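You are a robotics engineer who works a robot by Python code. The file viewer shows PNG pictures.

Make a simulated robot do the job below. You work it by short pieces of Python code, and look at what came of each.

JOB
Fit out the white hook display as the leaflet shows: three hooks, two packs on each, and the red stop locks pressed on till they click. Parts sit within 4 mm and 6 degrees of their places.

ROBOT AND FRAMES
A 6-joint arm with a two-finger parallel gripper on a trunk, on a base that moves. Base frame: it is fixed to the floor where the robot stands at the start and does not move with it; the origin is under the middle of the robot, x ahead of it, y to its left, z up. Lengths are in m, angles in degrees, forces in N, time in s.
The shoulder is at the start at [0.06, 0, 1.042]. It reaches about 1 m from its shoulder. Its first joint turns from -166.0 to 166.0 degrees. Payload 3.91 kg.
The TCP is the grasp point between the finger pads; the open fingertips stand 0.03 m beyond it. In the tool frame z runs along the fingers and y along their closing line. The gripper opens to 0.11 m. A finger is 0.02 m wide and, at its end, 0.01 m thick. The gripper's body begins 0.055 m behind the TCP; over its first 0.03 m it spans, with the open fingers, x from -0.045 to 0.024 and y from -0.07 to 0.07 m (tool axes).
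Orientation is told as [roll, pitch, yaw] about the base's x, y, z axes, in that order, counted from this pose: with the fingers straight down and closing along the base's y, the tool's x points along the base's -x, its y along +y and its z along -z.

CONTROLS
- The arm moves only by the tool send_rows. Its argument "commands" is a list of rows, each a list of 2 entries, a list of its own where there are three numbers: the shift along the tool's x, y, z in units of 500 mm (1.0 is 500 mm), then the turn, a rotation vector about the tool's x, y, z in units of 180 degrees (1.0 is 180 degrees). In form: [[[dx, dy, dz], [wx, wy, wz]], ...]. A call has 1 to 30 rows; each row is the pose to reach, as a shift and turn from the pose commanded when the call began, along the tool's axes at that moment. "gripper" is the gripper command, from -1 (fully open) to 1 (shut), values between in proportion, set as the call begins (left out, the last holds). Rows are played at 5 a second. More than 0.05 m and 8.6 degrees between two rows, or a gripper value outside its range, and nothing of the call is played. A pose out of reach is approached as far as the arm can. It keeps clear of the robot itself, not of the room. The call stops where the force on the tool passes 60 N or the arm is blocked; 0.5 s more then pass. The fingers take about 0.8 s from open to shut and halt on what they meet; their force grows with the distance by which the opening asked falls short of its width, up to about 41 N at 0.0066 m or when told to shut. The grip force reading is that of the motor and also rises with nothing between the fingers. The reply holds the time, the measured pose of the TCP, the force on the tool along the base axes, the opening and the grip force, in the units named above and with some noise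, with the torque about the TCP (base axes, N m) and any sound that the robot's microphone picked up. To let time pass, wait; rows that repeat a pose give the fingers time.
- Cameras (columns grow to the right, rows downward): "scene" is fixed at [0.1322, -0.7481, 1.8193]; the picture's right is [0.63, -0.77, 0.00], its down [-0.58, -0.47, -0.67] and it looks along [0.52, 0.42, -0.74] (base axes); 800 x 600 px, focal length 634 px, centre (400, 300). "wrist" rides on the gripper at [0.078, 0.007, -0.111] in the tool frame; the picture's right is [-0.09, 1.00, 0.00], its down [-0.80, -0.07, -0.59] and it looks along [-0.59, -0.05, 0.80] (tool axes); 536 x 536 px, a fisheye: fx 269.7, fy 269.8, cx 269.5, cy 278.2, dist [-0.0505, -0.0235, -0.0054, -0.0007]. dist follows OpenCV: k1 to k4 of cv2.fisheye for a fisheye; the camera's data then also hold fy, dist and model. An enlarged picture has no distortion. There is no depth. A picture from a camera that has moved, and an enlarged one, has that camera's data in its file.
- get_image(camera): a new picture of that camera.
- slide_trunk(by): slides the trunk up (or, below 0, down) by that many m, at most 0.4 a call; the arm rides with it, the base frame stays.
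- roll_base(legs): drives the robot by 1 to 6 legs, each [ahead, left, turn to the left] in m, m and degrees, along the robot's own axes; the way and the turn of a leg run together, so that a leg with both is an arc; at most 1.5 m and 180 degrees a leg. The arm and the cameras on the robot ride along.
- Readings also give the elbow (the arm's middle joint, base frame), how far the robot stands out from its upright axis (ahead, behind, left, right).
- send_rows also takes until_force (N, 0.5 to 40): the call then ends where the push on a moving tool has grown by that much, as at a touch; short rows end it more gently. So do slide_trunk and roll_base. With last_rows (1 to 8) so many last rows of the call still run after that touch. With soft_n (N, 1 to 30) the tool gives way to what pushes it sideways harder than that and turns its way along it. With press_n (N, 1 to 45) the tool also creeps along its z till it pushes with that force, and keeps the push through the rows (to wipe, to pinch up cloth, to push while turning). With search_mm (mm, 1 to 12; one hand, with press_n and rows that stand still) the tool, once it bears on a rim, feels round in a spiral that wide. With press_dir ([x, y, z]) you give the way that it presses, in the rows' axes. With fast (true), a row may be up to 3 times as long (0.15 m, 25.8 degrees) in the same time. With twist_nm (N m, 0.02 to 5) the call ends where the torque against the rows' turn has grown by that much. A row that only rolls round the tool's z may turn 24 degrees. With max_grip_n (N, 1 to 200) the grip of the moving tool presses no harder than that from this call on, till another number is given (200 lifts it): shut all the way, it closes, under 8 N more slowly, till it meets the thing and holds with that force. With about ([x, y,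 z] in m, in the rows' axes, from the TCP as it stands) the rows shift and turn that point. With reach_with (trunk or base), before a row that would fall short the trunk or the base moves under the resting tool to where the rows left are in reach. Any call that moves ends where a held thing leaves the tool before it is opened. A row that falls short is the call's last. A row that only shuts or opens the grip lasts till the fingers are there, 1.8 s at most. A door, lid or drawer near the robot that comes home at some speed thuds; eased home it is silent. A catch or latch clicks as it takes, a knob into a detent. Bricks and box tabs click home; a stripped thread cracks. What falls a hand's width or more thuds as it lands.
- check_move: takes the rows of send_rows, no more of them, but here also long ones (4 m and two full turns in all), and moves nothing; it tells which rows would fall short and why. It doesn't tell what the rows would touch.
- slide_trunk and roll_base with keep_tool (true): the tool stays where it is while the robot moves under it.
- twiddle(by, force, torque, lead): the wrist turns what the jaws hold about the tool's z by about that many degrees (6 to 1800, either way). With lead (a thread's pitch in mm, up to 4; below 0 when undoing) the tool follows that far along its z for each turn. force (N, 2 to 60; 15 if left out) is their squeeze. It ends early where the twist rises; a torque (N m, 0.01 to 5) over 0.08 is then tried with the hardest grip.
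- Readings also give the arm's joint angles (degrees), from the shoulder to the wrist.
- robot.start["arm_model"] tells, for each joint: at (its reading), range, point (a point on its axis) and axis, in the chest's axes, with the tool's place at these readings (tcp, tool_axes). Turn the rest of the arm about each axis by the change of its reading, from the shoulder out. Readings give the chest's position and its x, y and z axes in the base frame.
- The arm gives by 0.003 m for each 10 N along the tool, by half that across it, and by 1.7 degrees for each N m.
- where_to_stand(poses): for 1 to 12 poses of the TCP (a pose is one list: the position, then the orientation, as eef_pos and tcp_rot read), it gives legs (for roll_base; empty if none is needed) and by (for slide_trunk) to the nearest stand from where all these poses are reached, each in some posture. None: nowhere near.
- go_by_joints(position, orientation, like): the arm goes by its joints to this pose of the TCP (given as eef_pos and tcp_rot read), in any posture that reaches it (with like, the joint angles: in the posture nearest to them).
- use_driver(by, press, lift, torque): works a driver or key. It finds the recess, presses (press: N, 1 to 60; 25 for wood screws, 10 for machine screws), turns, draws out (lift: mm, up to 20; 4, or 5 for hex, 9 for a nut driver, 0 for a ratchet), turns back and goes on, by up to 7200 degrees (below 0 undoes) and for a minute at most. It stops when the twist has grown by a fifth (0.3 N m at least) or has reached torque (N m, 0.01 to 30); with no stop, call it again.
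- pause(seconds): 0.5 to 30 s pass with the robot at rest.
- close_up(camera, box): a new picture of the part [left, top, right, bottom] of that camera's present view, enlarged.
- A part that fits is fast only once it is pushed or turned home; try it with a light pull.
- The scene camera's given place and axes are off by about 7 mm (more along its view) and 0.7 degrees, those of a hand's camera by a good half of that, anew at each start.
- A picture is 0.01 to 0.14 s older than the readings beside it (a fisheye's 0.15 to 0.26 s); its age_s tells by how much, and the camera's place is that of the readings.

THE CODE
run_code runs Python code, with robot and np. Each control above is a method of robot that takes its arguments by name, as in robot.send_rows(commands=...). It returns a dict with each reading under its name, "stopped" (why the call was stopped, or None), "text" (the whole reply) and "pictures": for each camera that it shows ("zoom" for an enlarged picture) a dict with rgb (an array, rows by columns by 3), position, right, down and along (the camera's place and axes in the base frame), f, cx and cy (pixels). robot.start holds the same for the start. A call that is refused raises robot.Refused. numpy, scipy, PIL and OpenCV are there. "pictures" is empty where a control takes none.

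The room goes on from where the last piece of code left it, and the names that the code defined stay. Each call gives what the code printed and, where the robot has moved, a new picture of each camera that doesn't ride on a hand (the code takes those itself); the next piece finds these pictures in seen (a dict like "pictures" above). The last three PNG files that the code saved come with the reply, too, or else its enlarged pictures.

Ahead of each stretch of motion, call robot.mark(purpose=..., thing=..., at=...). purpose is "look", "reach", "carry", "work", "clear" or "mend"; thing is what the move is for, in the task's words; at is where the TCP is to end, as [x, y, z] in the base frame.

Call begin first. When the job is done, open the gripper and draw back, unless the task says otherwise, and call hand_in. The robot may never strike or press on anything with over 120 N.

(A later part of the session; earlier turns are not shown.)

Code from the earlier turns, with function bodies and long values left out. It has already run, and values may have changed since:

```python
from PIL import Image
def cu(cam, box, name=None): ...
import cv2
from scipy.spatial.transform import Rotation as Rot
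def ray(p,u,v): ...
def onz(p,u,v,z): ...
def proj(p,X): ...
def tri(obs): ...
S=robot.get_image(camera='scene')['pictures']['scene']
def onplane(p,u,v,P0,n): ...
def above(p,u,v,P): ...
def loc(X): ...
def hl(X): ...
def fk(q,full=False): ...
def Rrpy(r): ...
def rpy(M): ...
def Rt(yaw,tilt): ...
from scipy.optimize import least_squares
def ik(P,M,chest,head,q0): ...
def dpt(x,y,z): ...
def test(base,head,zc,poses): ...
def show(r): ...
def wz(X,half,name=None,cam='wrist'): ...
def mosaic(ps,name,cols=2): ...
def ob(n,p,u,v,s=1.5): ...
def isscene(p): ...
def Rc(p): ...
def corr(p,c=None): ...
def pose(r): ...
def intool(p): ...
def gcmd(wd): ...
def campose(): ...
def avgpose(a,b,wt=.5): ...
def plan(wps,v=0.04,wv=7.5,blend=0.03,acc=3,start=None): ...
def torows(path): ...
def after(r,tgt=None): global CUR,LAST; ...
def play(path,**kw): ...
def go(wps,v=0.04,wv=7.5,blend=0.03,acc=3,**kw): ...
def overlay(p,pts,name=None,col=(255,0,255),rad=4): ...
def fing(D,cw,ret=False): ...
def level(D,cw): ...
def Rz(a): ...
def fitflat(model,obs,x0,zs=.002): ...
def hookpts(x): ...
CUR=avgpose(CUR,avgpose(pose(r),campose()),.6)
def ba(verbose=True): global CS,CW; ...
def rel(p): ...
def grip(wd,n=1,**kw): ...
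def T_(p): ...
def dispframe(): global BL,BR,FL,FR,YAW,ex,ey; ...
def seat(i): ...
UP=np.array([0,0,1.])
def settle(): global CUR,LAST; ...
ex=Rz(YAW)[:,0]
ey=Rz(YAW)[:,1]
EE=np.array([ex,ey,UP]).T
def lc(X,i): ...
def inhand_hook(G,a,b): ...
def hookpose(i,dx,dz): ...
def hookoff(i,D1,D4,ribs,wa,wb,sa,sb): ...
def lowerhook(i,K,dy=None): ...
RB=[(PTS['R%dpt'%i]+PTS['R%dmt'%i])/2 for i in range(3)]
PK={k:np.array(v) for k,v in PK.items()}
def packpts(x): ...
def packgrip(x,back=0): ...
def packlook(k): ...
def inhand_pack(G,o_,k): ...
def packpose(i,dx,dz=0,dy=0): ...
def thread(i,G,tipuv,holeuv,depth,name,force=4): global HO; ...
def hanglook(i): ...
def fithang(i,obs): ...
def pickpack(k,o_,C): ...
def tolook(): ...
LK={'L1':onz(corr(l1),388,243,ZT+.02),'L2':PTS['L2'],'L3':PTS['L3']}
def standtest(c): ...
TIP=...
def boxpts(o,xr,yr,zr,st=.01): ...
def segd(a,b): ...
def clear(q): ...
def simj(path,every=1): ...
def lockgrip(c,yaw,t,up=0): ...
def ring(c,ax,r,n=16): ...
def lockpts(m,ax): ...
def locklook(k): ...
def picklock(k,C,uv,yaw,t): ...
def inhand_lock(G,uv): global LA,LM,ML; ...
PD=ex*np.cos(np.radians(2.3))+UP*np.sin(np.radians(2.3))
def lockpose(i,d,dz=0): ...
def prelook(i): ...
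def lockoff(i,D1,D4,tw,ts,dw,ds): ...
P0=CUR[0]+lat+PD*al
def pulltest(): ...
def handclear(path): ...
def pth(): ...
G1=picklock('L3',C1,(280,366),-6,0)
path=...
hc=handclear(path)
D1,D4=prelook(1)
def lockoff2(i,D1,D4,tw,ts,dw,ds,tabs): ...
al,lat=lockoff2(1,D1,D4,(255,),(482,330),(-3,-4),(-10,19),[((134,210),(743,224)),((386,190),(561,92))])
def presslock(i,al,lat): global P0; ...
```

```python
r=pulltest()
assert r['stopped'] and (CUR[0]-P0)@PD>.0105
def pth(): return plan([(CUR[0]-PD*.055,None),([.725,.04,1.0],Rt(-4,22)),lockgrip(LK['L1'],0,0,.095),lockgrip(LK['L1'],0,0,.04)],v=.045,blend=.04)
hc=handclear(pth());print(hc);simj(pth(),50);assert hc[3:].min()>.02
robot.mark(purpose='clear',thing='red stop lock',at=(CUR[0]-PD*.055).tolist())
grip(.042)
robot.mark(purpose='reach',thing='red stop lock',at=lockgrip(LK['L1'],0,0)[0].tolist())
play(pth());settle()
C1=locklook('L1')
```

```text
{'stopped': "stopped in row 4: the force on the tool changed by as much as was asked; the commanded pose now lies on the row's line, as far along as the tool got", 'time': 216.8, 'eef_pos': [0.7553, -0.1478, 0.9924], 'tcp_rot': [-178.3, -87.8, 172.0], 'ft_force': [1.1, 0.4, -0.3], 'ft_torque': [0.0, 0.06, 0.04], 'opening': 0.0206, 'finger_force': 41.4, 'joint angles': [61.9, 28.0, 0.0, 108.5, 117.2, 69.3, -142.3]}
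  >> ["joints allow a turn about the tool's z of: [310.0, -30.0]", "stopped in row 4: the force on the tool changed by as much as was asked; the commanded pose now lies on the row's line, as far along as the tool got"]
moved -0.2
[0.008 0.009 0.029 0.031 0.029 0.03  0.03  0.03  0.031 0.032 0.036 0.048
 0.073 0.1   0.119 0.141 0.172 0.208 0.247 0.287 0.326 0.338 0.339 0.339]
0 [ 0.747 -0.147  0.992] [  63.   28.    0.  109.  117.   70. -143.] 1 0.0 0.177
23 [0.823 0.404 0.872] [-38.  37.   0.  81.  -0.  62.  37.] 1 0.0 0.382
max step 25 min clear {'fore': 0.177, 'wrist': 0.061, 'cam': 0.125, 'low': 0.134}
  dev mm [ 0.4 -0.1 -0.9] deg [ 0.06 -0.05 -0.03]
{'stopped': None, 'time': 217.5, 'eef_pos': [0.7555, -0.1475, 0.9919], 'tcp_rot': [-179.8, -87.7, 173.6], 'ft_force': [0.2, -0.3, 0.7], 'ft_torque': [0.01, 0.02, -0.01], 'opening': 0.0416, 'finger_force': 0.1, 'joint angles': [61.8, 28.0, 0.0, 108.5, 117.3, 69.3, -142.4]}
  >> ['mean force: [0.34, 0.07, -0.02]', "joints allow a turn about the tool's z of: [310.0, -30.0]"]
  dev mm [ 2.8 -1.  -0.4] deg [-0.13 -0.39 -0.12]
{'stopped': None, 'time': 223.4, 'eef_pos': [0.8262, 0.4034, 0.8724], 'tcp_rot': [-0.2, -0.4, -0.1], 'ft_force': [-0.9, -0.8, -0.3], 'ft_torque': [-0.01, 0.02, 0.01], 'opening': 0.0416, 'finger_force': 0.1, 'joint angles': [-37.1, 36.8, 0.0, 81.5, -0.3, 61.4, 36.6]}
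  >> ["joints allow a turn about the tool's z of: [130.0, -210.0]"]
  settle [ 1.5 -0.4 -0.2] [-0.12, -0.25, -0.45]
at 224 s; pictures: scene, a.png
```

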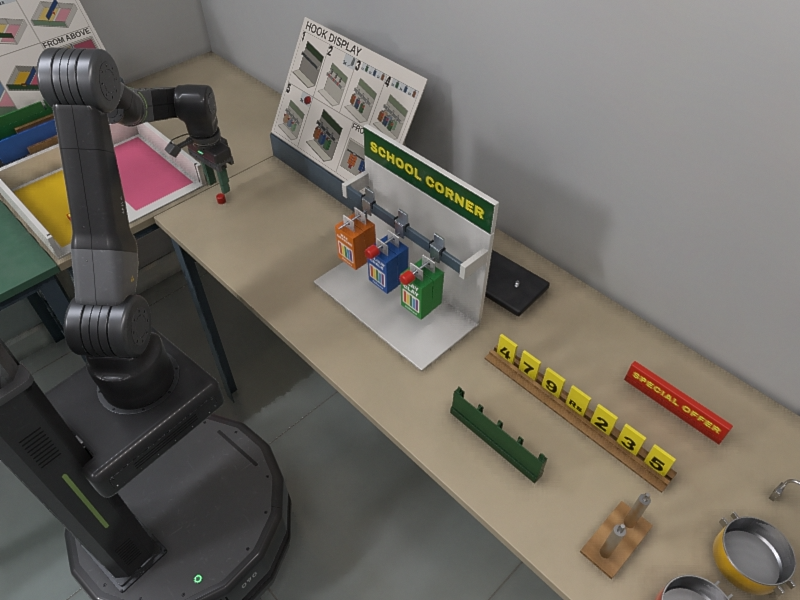

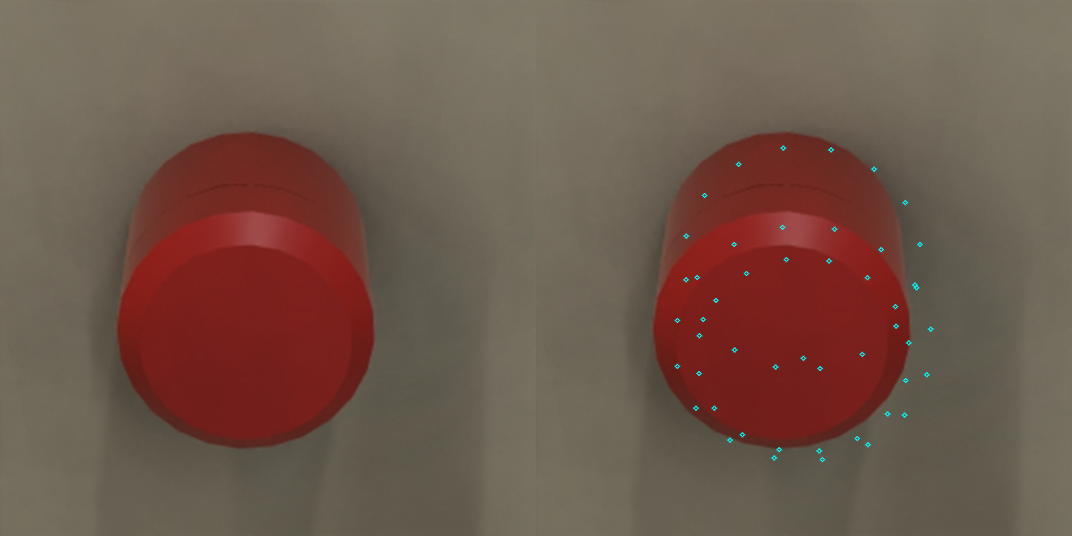

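```python
G1=picklock('L1',C1,(246,343),0,0)
```

```text
[0.8212 0.4026 0.819 ] [-0.0015 -0.0017  0.    ]
  dev mm [ 1.2  0.4 -1. ] deg [ 0.17  0.11 -0.15]
{'stopped': None, 'time': 225.6, 'eef_pos': [0.8234, 0.4031, 0.831], 'tcp_rot': [0.1, 0.1, -0.1], 'ft_force': [0.2, -0.1, 0.9], 'ft_torque': [-0.01, 0.03, 0.01], 'opening': 0.0416, 'finger_force': 0.0, 'joint angles': [-37.1, 39.8, 0.0, 84.0, 0.2, 56.0, 36.3]}
  >> ["joints allow a turn about the tool's z of: [130.0, -210.0]"]
  dev mm [ 1.1  0.4 -0.1] deg [-0.01  0.13 -0.12]
{'stopped': None, 'time': 226.8, 'eef_pos': [0.8235, 0.4035, 0.8314], 'tcp_rot': [0.0, 0.2, -0.2], 'ft_force': [0.3, -0.1, -0.8], 'ft_torque': [-0.04, -0.02, 0.02], 'opening': 0.0207, 'finger_force': 41.1, 'joint angles': [-37.1, 39.9, 0.0, 83.8, 0.2, 56.4, 36.4]}
  >> ['mean force: [0.18, 0.14, 0.09]', "joints allow a turn about the tool's z of: [130.0, -210.0]"]
at 227 s; pictures: scene, a.png
```

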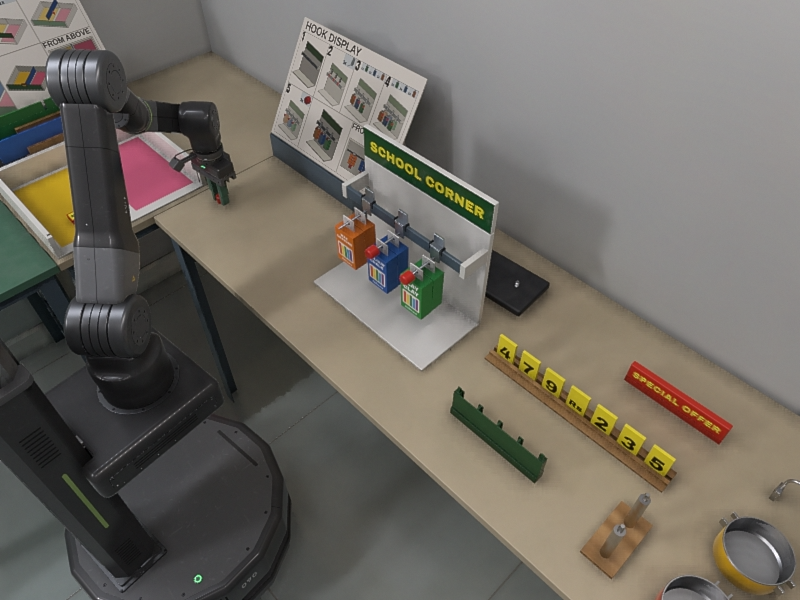

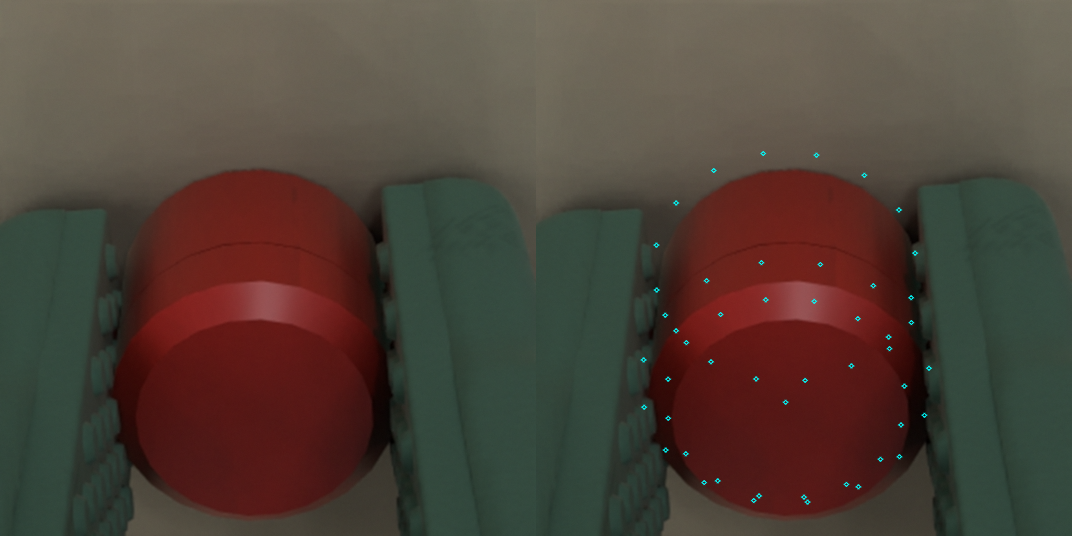

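```python
inhand_lock(G1,(254,419))
path=plan([(CUR[0]+UP*.075,None),([.735,.04,.995],Rt(-6,15)),lockpose(0,-.06,.004),lockpose(0,-.024,.003)],blend=.04)
hc=handclear(path);print(hc);simj(path,4);assert hc[:-3].min()>.02
t=robot.check_move(commands=torows(path))['text'];assert t.startswith('every'),t
robot.mark(purpose='carry',thing='red stop lock',at=lockpose(0,0)[0].tolist())
play(path);settle();D1,D4=prelook(0)
```

```text
mouth in tool [-0.0005 -0.0002  0.0325] axis [-0.0021 -0.0014  1.    ]
[0.341 0.338 0.334 0.313 0.277 0.241 0.205 0.171 0.14  0.114 0.098 0.076
 0.06  0.046 0.04  0.035 0.033 0.034 0.035 0.037 0.04  0.043 0.047 0.039
 0.021 0.015]
0 [0.822 0.403 0.838] [-37.  39.   0.  83.   0.  57.  37.] 1 0.0 0.376
4 [0.808 0.343 0.921] [-33.  28.   0.  87.  -2.  63.  34.] 4 0.0 0.359
8 [0.772 0.194 0.957] [-18.  14.   0. 100.  -4.  58.  22.] 5 0.0 0.268
12 [0.737 0.051 0.992] [  5.   5.   0. 103.  -0.  56.   0.] 6 0.0 0.209
16 [0.719 0.009 0.994] [ 16.  -3.   0. 116.  17.  26. -23.] 11 0.0 0.211
20 [ 0.703 -0.024  0.993] [  52.    2.    0.  122.  101.   44. -122.] 18 0.0 0.225
24 [ 0.722 -0.048  0.992] [  59.   20.    0.  124.  123.   71. -151.] 3 0.0 0.212
25 [ 0.729 -0.049  0.992] [  58.   20.    0.  124.  123.   71. -151.] 1 0.0 0.205
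max step 32 min clear {'fore': 0.205, 'wrist': 0.08, 'cam': 0.151, 'low': 0.135}
  dev mm [-2.1 -0.8  0.5] deg [ 0.07  0.18 -0.14]
{'stopped': None, 'time': 233.0, 'eef_pos': [0.7277, -0.0498, 0.9931], 'tcp_rot': [178.4, -88.0, 175.0], 'ft_force': [-0.1, -0.5, -0.1], 'ft_torque': [0.02, 0.0, -0.01], 'opening': 0.0207, 'finger_force': 40.4, 'joint angles': [57.9, 19.9, 0.0, 123.5, 123.1, 70.2, -150.0]}
  >> ["joints allow a turn about the tool's z of: [320.0, -20.0]"]
  settle [-1.2 -0.3  0.1] [0.11, -0.04, 0.21]
at 234 s; pictures: scene, a.png, b.png, c.png
```

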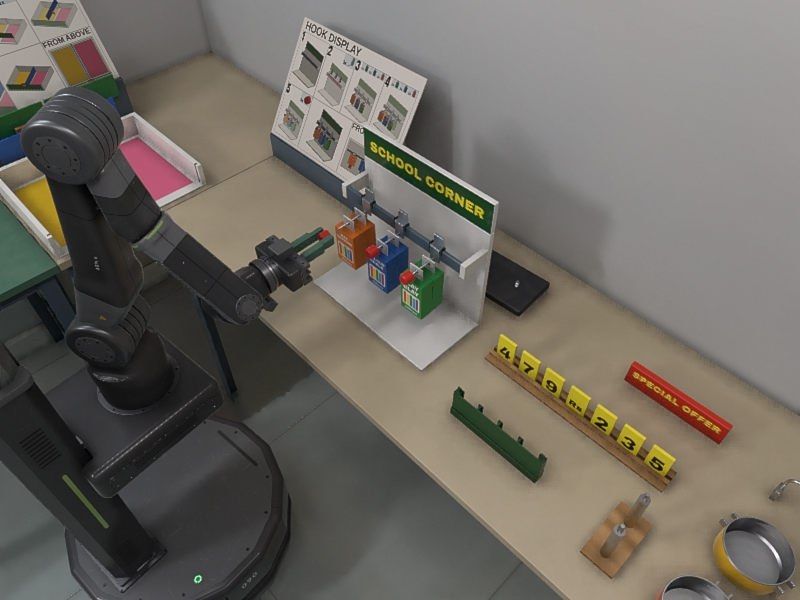

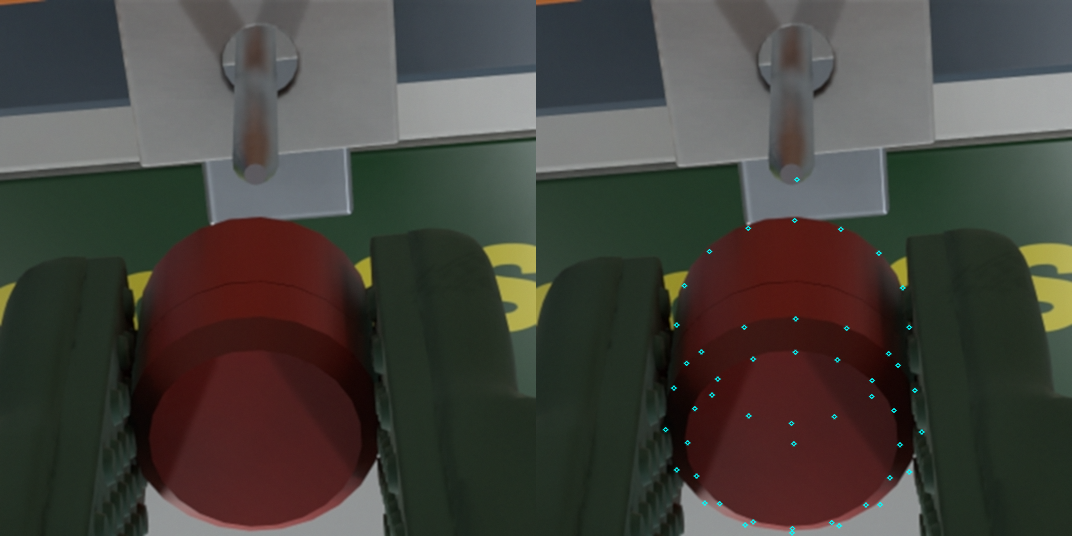

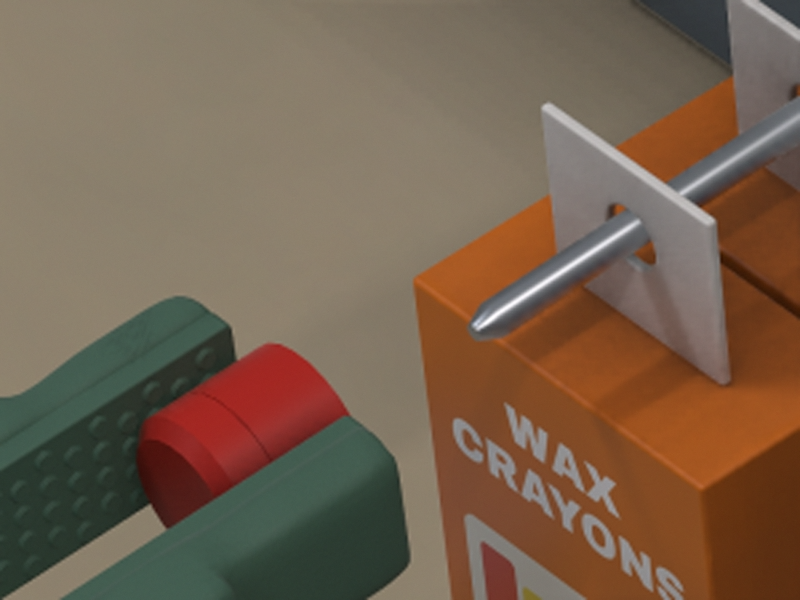

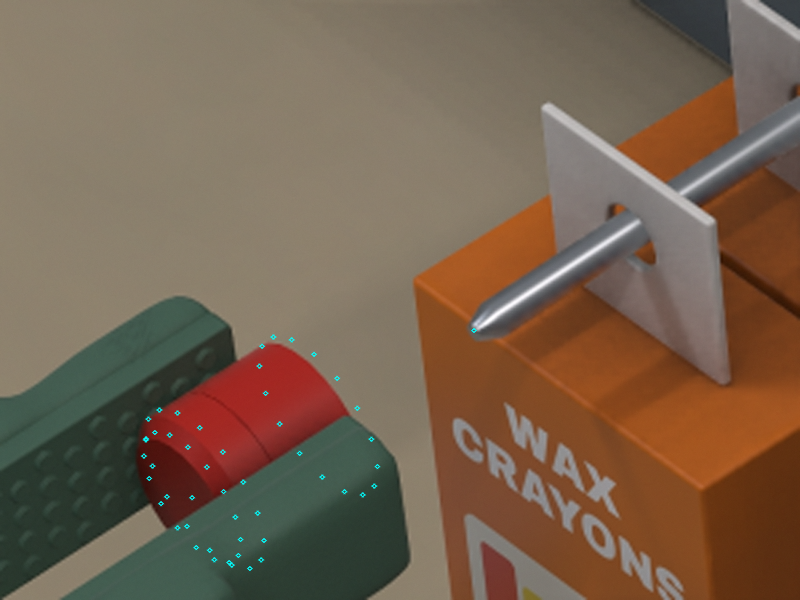

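```python
al,lat=lockoff2(0,D1,D4,(255,174),(475,331),(-2,-3),(-5,7),[((142,164),(713,224)),((398,141),(543,106))])
assert np.linalg.norm(lat)<.005
r=presslock(0,al,lat)
D5=wz(TIP[0]-ex*.008,17,'b.png',cam='scene');D6=cu('wrist',[230,198,314,282],'a.png')
```

```text
hand [-1.1  0.1 -0. ] inhand [ 0.1 -0.2 -0.3] tip [-76.8  -0.4 -30.8] tab [array([-50.2, -15.4, -20. ]), array([-50.4,  16.5, -20.3])] along 26.4 lateral [ 0.1  0.5 -3. ] cost 0.9
{'stopped': "stopped in row 17: the force on the tool changed by as much as was asked; the commanded pose now lies on the row's line, as far along as the tool got", 'time': 237.5, 'eef_pos': [0.7655, -0.0537, 0.9931], 'tcp_rot': [-175.5, -87.6, 168.9], 'ft_force': [-1.3, -2.0, -0.4], 'ft_torque': [0.05, -0.01, -0.09], 'opening': 0.0207, 'finger_force': 41.1, 'joint angles': [51.9, 23.0, 0.0, 120.2, 128.9, 67.5, -152.4]}
  >> ["joints allow a turn about the tool's z of: [320.0, -20.0]", 'heard: snap', "stopped in row 17: the force on the tool changed by as much as was asked; the commanded pose now lies on the row's line, as far along as the tool got"]
depth 0.01205233110918057
at 237 s; pictures: scene, b.png, a.png
```

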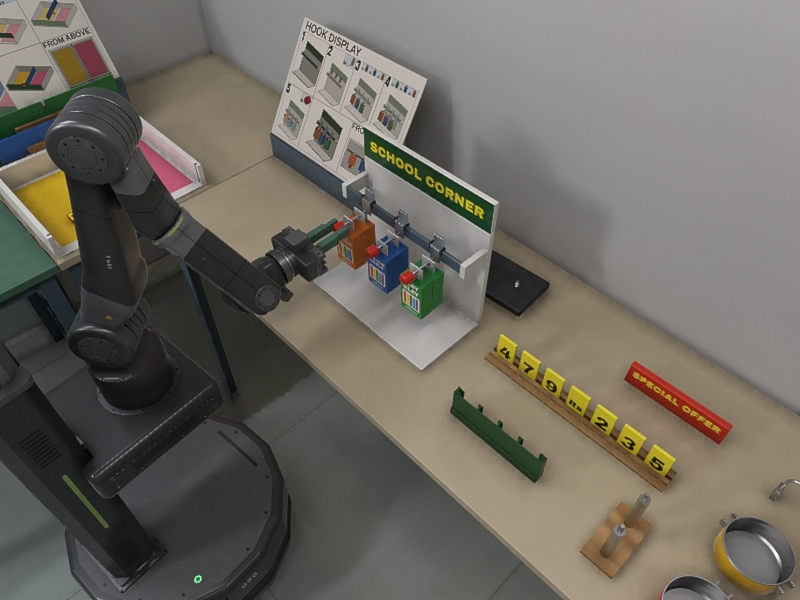

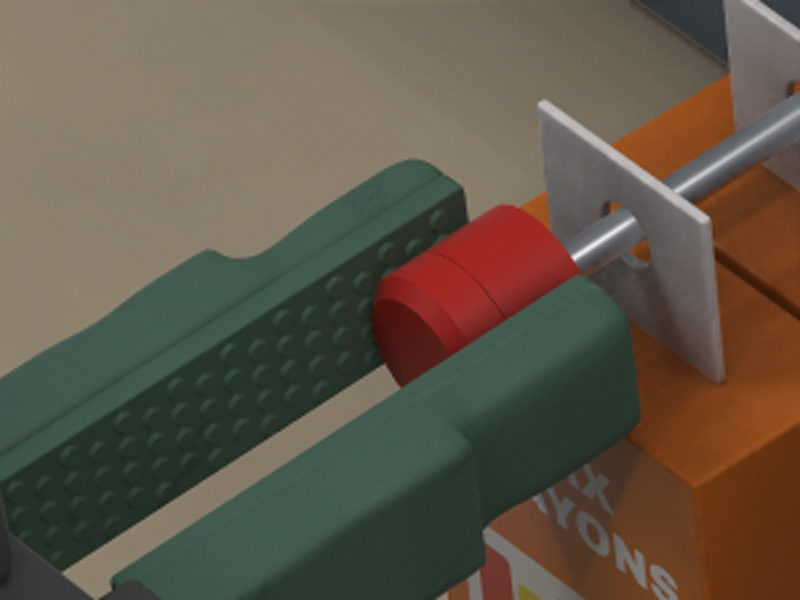

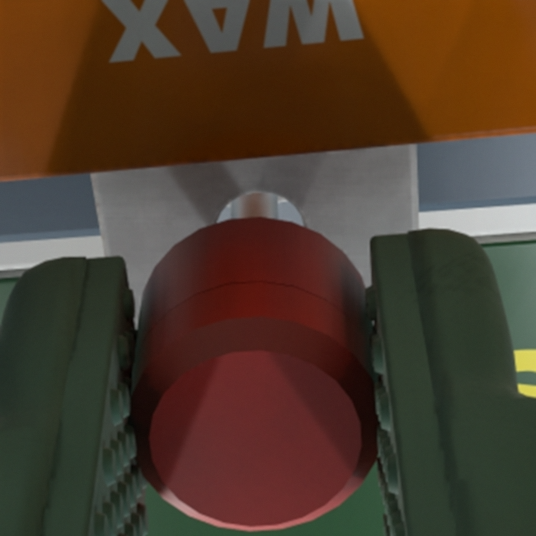

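```python
r=pulltest()
assert r['stopped'] and (CUR[0]-P0)@PD>.0102
end=CUR[0]-PD*.11+UP*.03
robot.mark(purpose='clear',thing='red stop lock',at=end.tolist())
grip(.045)
go([(CUR[0]-PD*.05,None),(end,None)],gripper=-1,acc=2);settle()
FF=[wz(RB[i]-ex*.045-UP*.058,47,'abc'[i]+'.png',cam='scene') for i in range(3)]
```

```text
{'stopped': "stopped in row 5: the force on the tool changed by as much as was asked; the commanded pose now lies on the row's line, as far along as the tool got", 'time': 239.0, 'eef_pos': [0.7655, -0.0539, 0.9929], 'tcp_rot': [-174.5, -87.4, 168.1], 'ft_force': [0.5, -0.3, 1.6], 'ft_torque': [0.02, -0.04, -0.04], 'opening': 0.0207, 'finger_force': 41.4, 'joint angles': [52.1, 23.2, 0.0, 120.1, 128.6, 67.8, -152.4]}
  >> ["joints allow a turn about the tool's z of: [320.0, -20.0]", "stopped in row 5: the force on the tool changed by as much as was asked; the commanded pose now lies on the row's line, as far along as the tool got"]
moved -0.6
  dev mm [-0.1  0.3 -1.1] deg [ 0.03  0.07 -0.01]
{'stopped': None, 'time': 239.7, 'eef_pos': [0.7656, -0.0534, 0.9915], 'tcp_rot': [-175.7, -87.5, 169.3], 'ft_force': [0.4, -0.6, 0.0], 'ft_torque': [0.02, 0.02, 0.0], 'opening': 0.0442, 'finger_force': 0.1, 'joint angles': [52.2, 23.2, 0.0, 120.1, 128.6, 67.9, -152.4]}
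  >> ['mean force: [0.86, -0.2, 0.85]', "joints allow a turn about the tool's z of: [320.0, -20.0]"]
  dev mm [ 1.1  1.4 -0.3] deg [0.14 0.12 0.05]
{'stopped': None, 'time': 241.2, 'eef_pos': [0.6572, -0.0406, 1.0173], 'tcp_rot': [-177.5, -87.6, 171.1], 'ft_force': [0.3, -0.8, 0.0], 'ft_torque': [0.04, 0.0, 0.01], 'opening': 0.1104, 'finger_force': 0.0, 'joint angles': [70.8, 9.5, 0.0, 127.7, 110.3, 75.2, -140.6]}
  >> ["joints allow a turn about the tool's z of: [310.0, -30.0]"]
  settle [ 0.2  1.3 -0.6] [0.24, 0.42, 0.33]
at 242 s; pictures: scene, a.png, b.png, c.png
```

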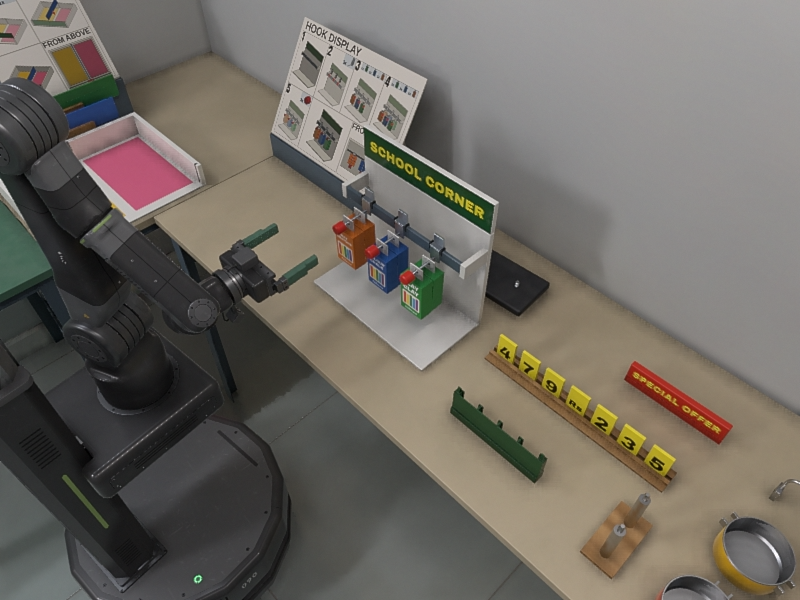

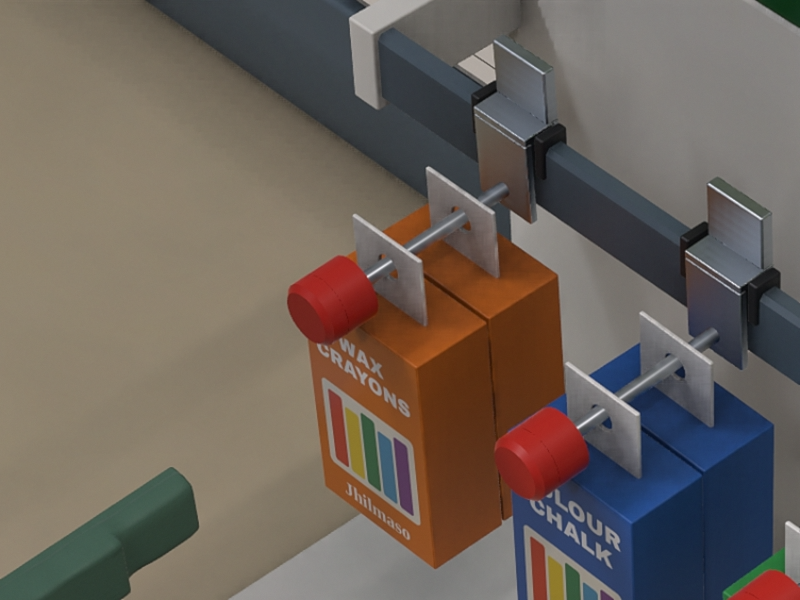

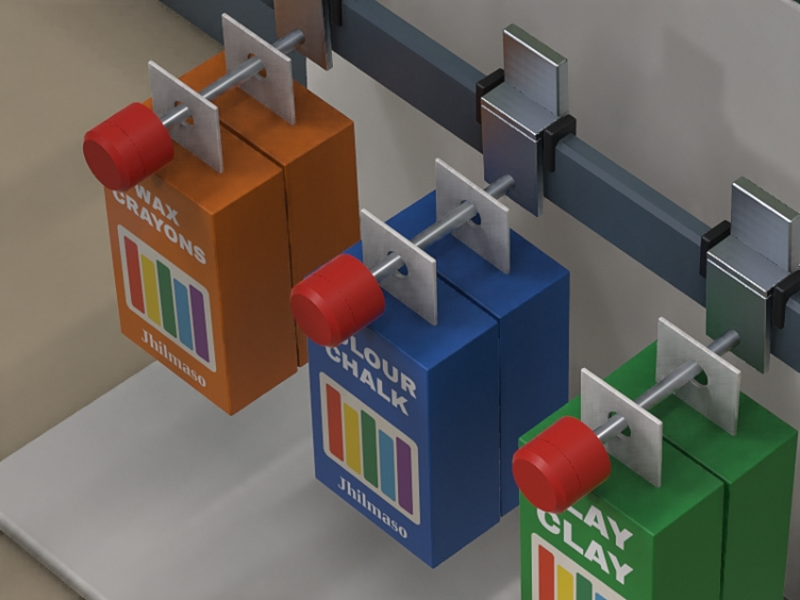

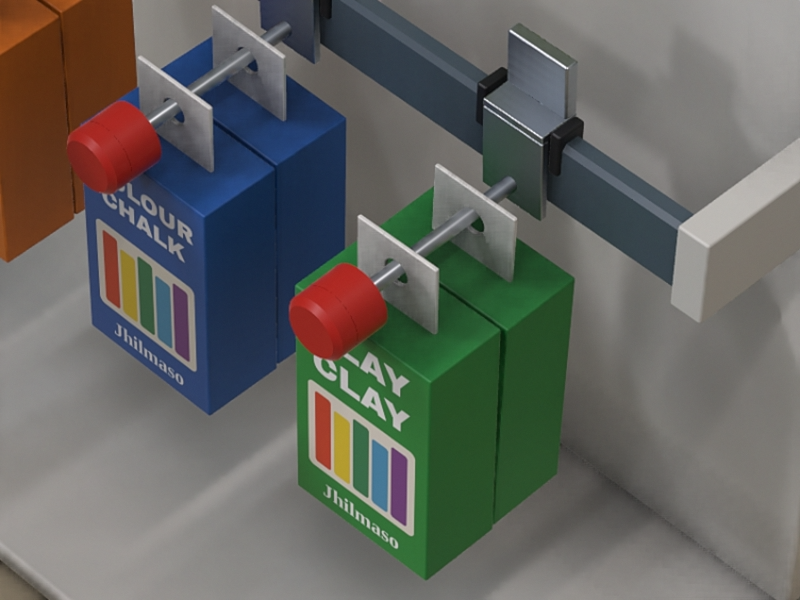

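```python
def fithang2(i,p,D,z):
    def f(x):
        R=EE@Rot.from_euler('xyz',x[3:],degrees=True).as_matrix()
        return np.concatenate([proj(corr(p),RB[i]+EE@x[:3]+R@(PK[k]-[0,0,.1052]-([0,0,.001] if k[0]=='t' else np.zeros(3))))-uv for k,uv in D.items()]+[[(x[2]-z)/.0003,x[1]/.001]])
    s=least_squares(f,[-.03,0,-.03,0,0,0],x_scale=[.001]*3+[1]*3);print(i,'hole',np.round(s.x[:3]*1000,1),'rpy',np.round(s.x[3:],1),'rms',np.sqrt(np.mean(s.fun**2)).round(2))
fithang2(0,FF[0],dict(tl=(426,169),tr=(494,212),fr=(488,320),br=(558,274),Fr=(504,521)),-.0307)
fithang2(0,FF[0],dict(tl=(352,215),tr=(421,262),fr=(415,368),br=(485,321),Fl=(326,485),Fr=(435,569),Br=(502,524)),-.032)
fithang2(1,FF[1],dict(tl=(435,159),tr=(507,210),fr=(499,318),br=(569,271),Fr=(501,517)),-.0307)
fithang2(1,FF[1],dict(tl=(360,210),tr=(434,261),fr=(426,371),br=(498,321),Fl=(315,478),Fr=(433,569),Br=(500,521)),-.032)
fithang2(2,FF[2],dict(tl=(435,165),tr=(514,218),fr=(503,331),br=(574,279),Fr=(494,523),Br=(557,474)),-.0307)
fithang2(2,FF[2],dict(tl=(358,216),tr=(437,270),fr=(429,383),br=(500,330),Fl=(298,483),Fr=(425,581),Br=(492,529)),-.032)
for i,uv in enumerate([(503,191),(511,183),(511,186)]): print('pin base',lc(onplane(corr(FF[i]),*uv,RB[i]-ex*.0018,ex),i))
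for i,uv in enumerate([(307,318),(311,320),(310,332)]): print('lock end',lc(onplane(corr(FF[i]),*uv,RB[i],ey),i))
LFZ=cu('scene',[346,148,360,171],'a.png')
Sn=robot.get_image(camera='scene')['pictures']['scene']
Image.fromarray(np.clip(np.abs(cv2.GaussianBlur(Sn['rgb'],(3,3),0).astype(int)-cv2.GaussianBlur(S['rgb'],(3,3),0))*3,0,255).astype(np.uint8)).save('b.png')
Wf=cu('wrist',[70,60,350,260]);Image.fromarray(Wf['rgb'][::-1,::-1]).save('c.png')
```

```text
0 hole [-18.8   1.5 -30.6] rpy [-0.5 -0.5 -0.1] rms 1.15
0 hole [-49.5   1.7 -31.9] rpy [-0.4 -0.8 -0.2] rms 1.09
1 hole [-17.4   0.2 -30.7] rpy [ 0.4 -0.6 -0.8] rms 0.57
1 hole [-48.2   0.2 -32. ] rpy [ 0.3 -0.6 -0. ] rms 0.76
2 hole [-17.9  -1.  -30.8] rpy [ 1.2 -1.1 -0.1] rms 1.17
2 hole [-48.3   0.2 -32. ] rpy [-0.1 -0.7 -0. ] rms 0.6
pin base [ -1.8   1.5 -29.4]
pin base [ -1.8  -0.6 -28.3]
pin base [ -1.8  -0.4 -28.9]
lock end [-85.   -0.  -30.8]
lock end [-84.4  -0.  -31.7]
lock end [-84.6  -0.  -31.6]
at 242 s; pictures: a.png, b.png, c.png
```

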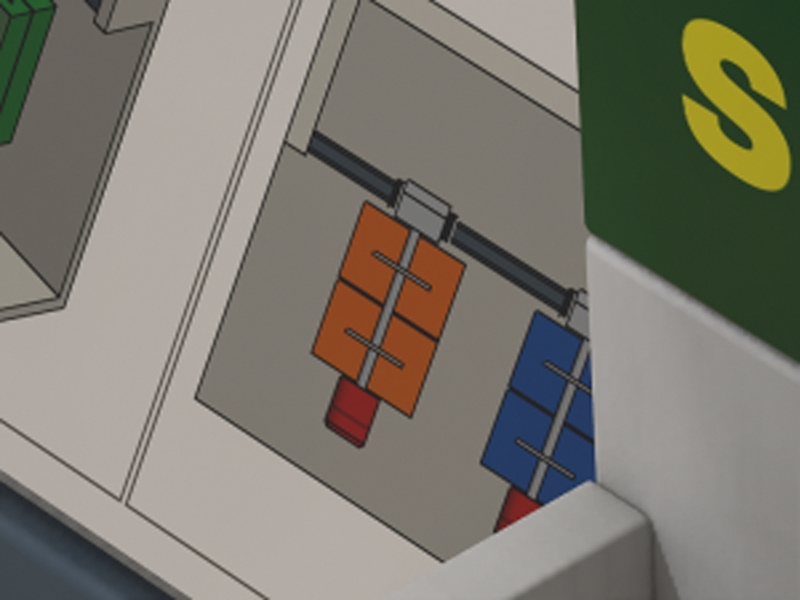

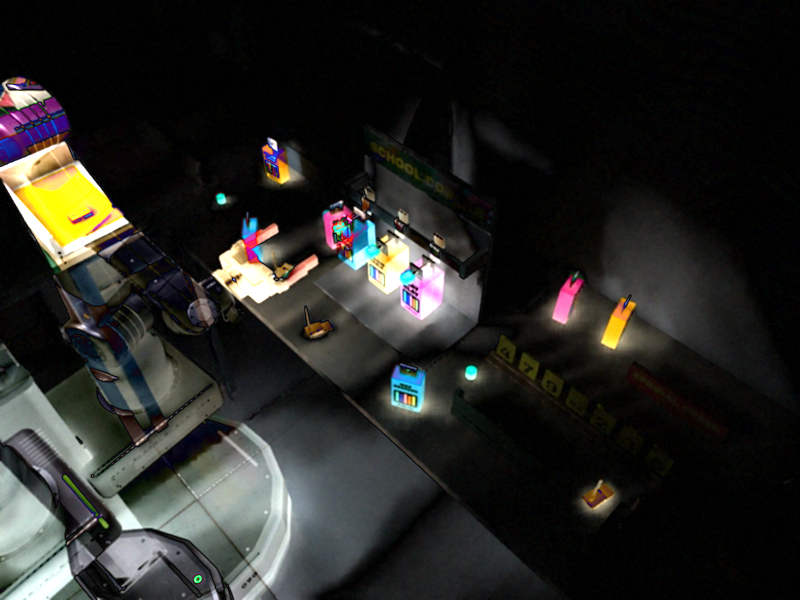

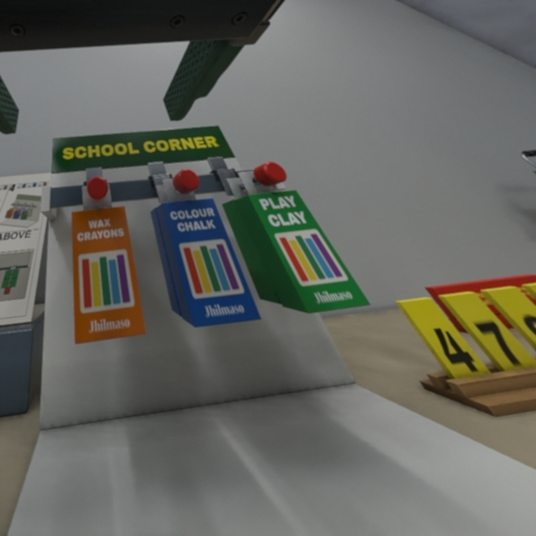

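Request:
hand_in()

```text
Handed in.
```

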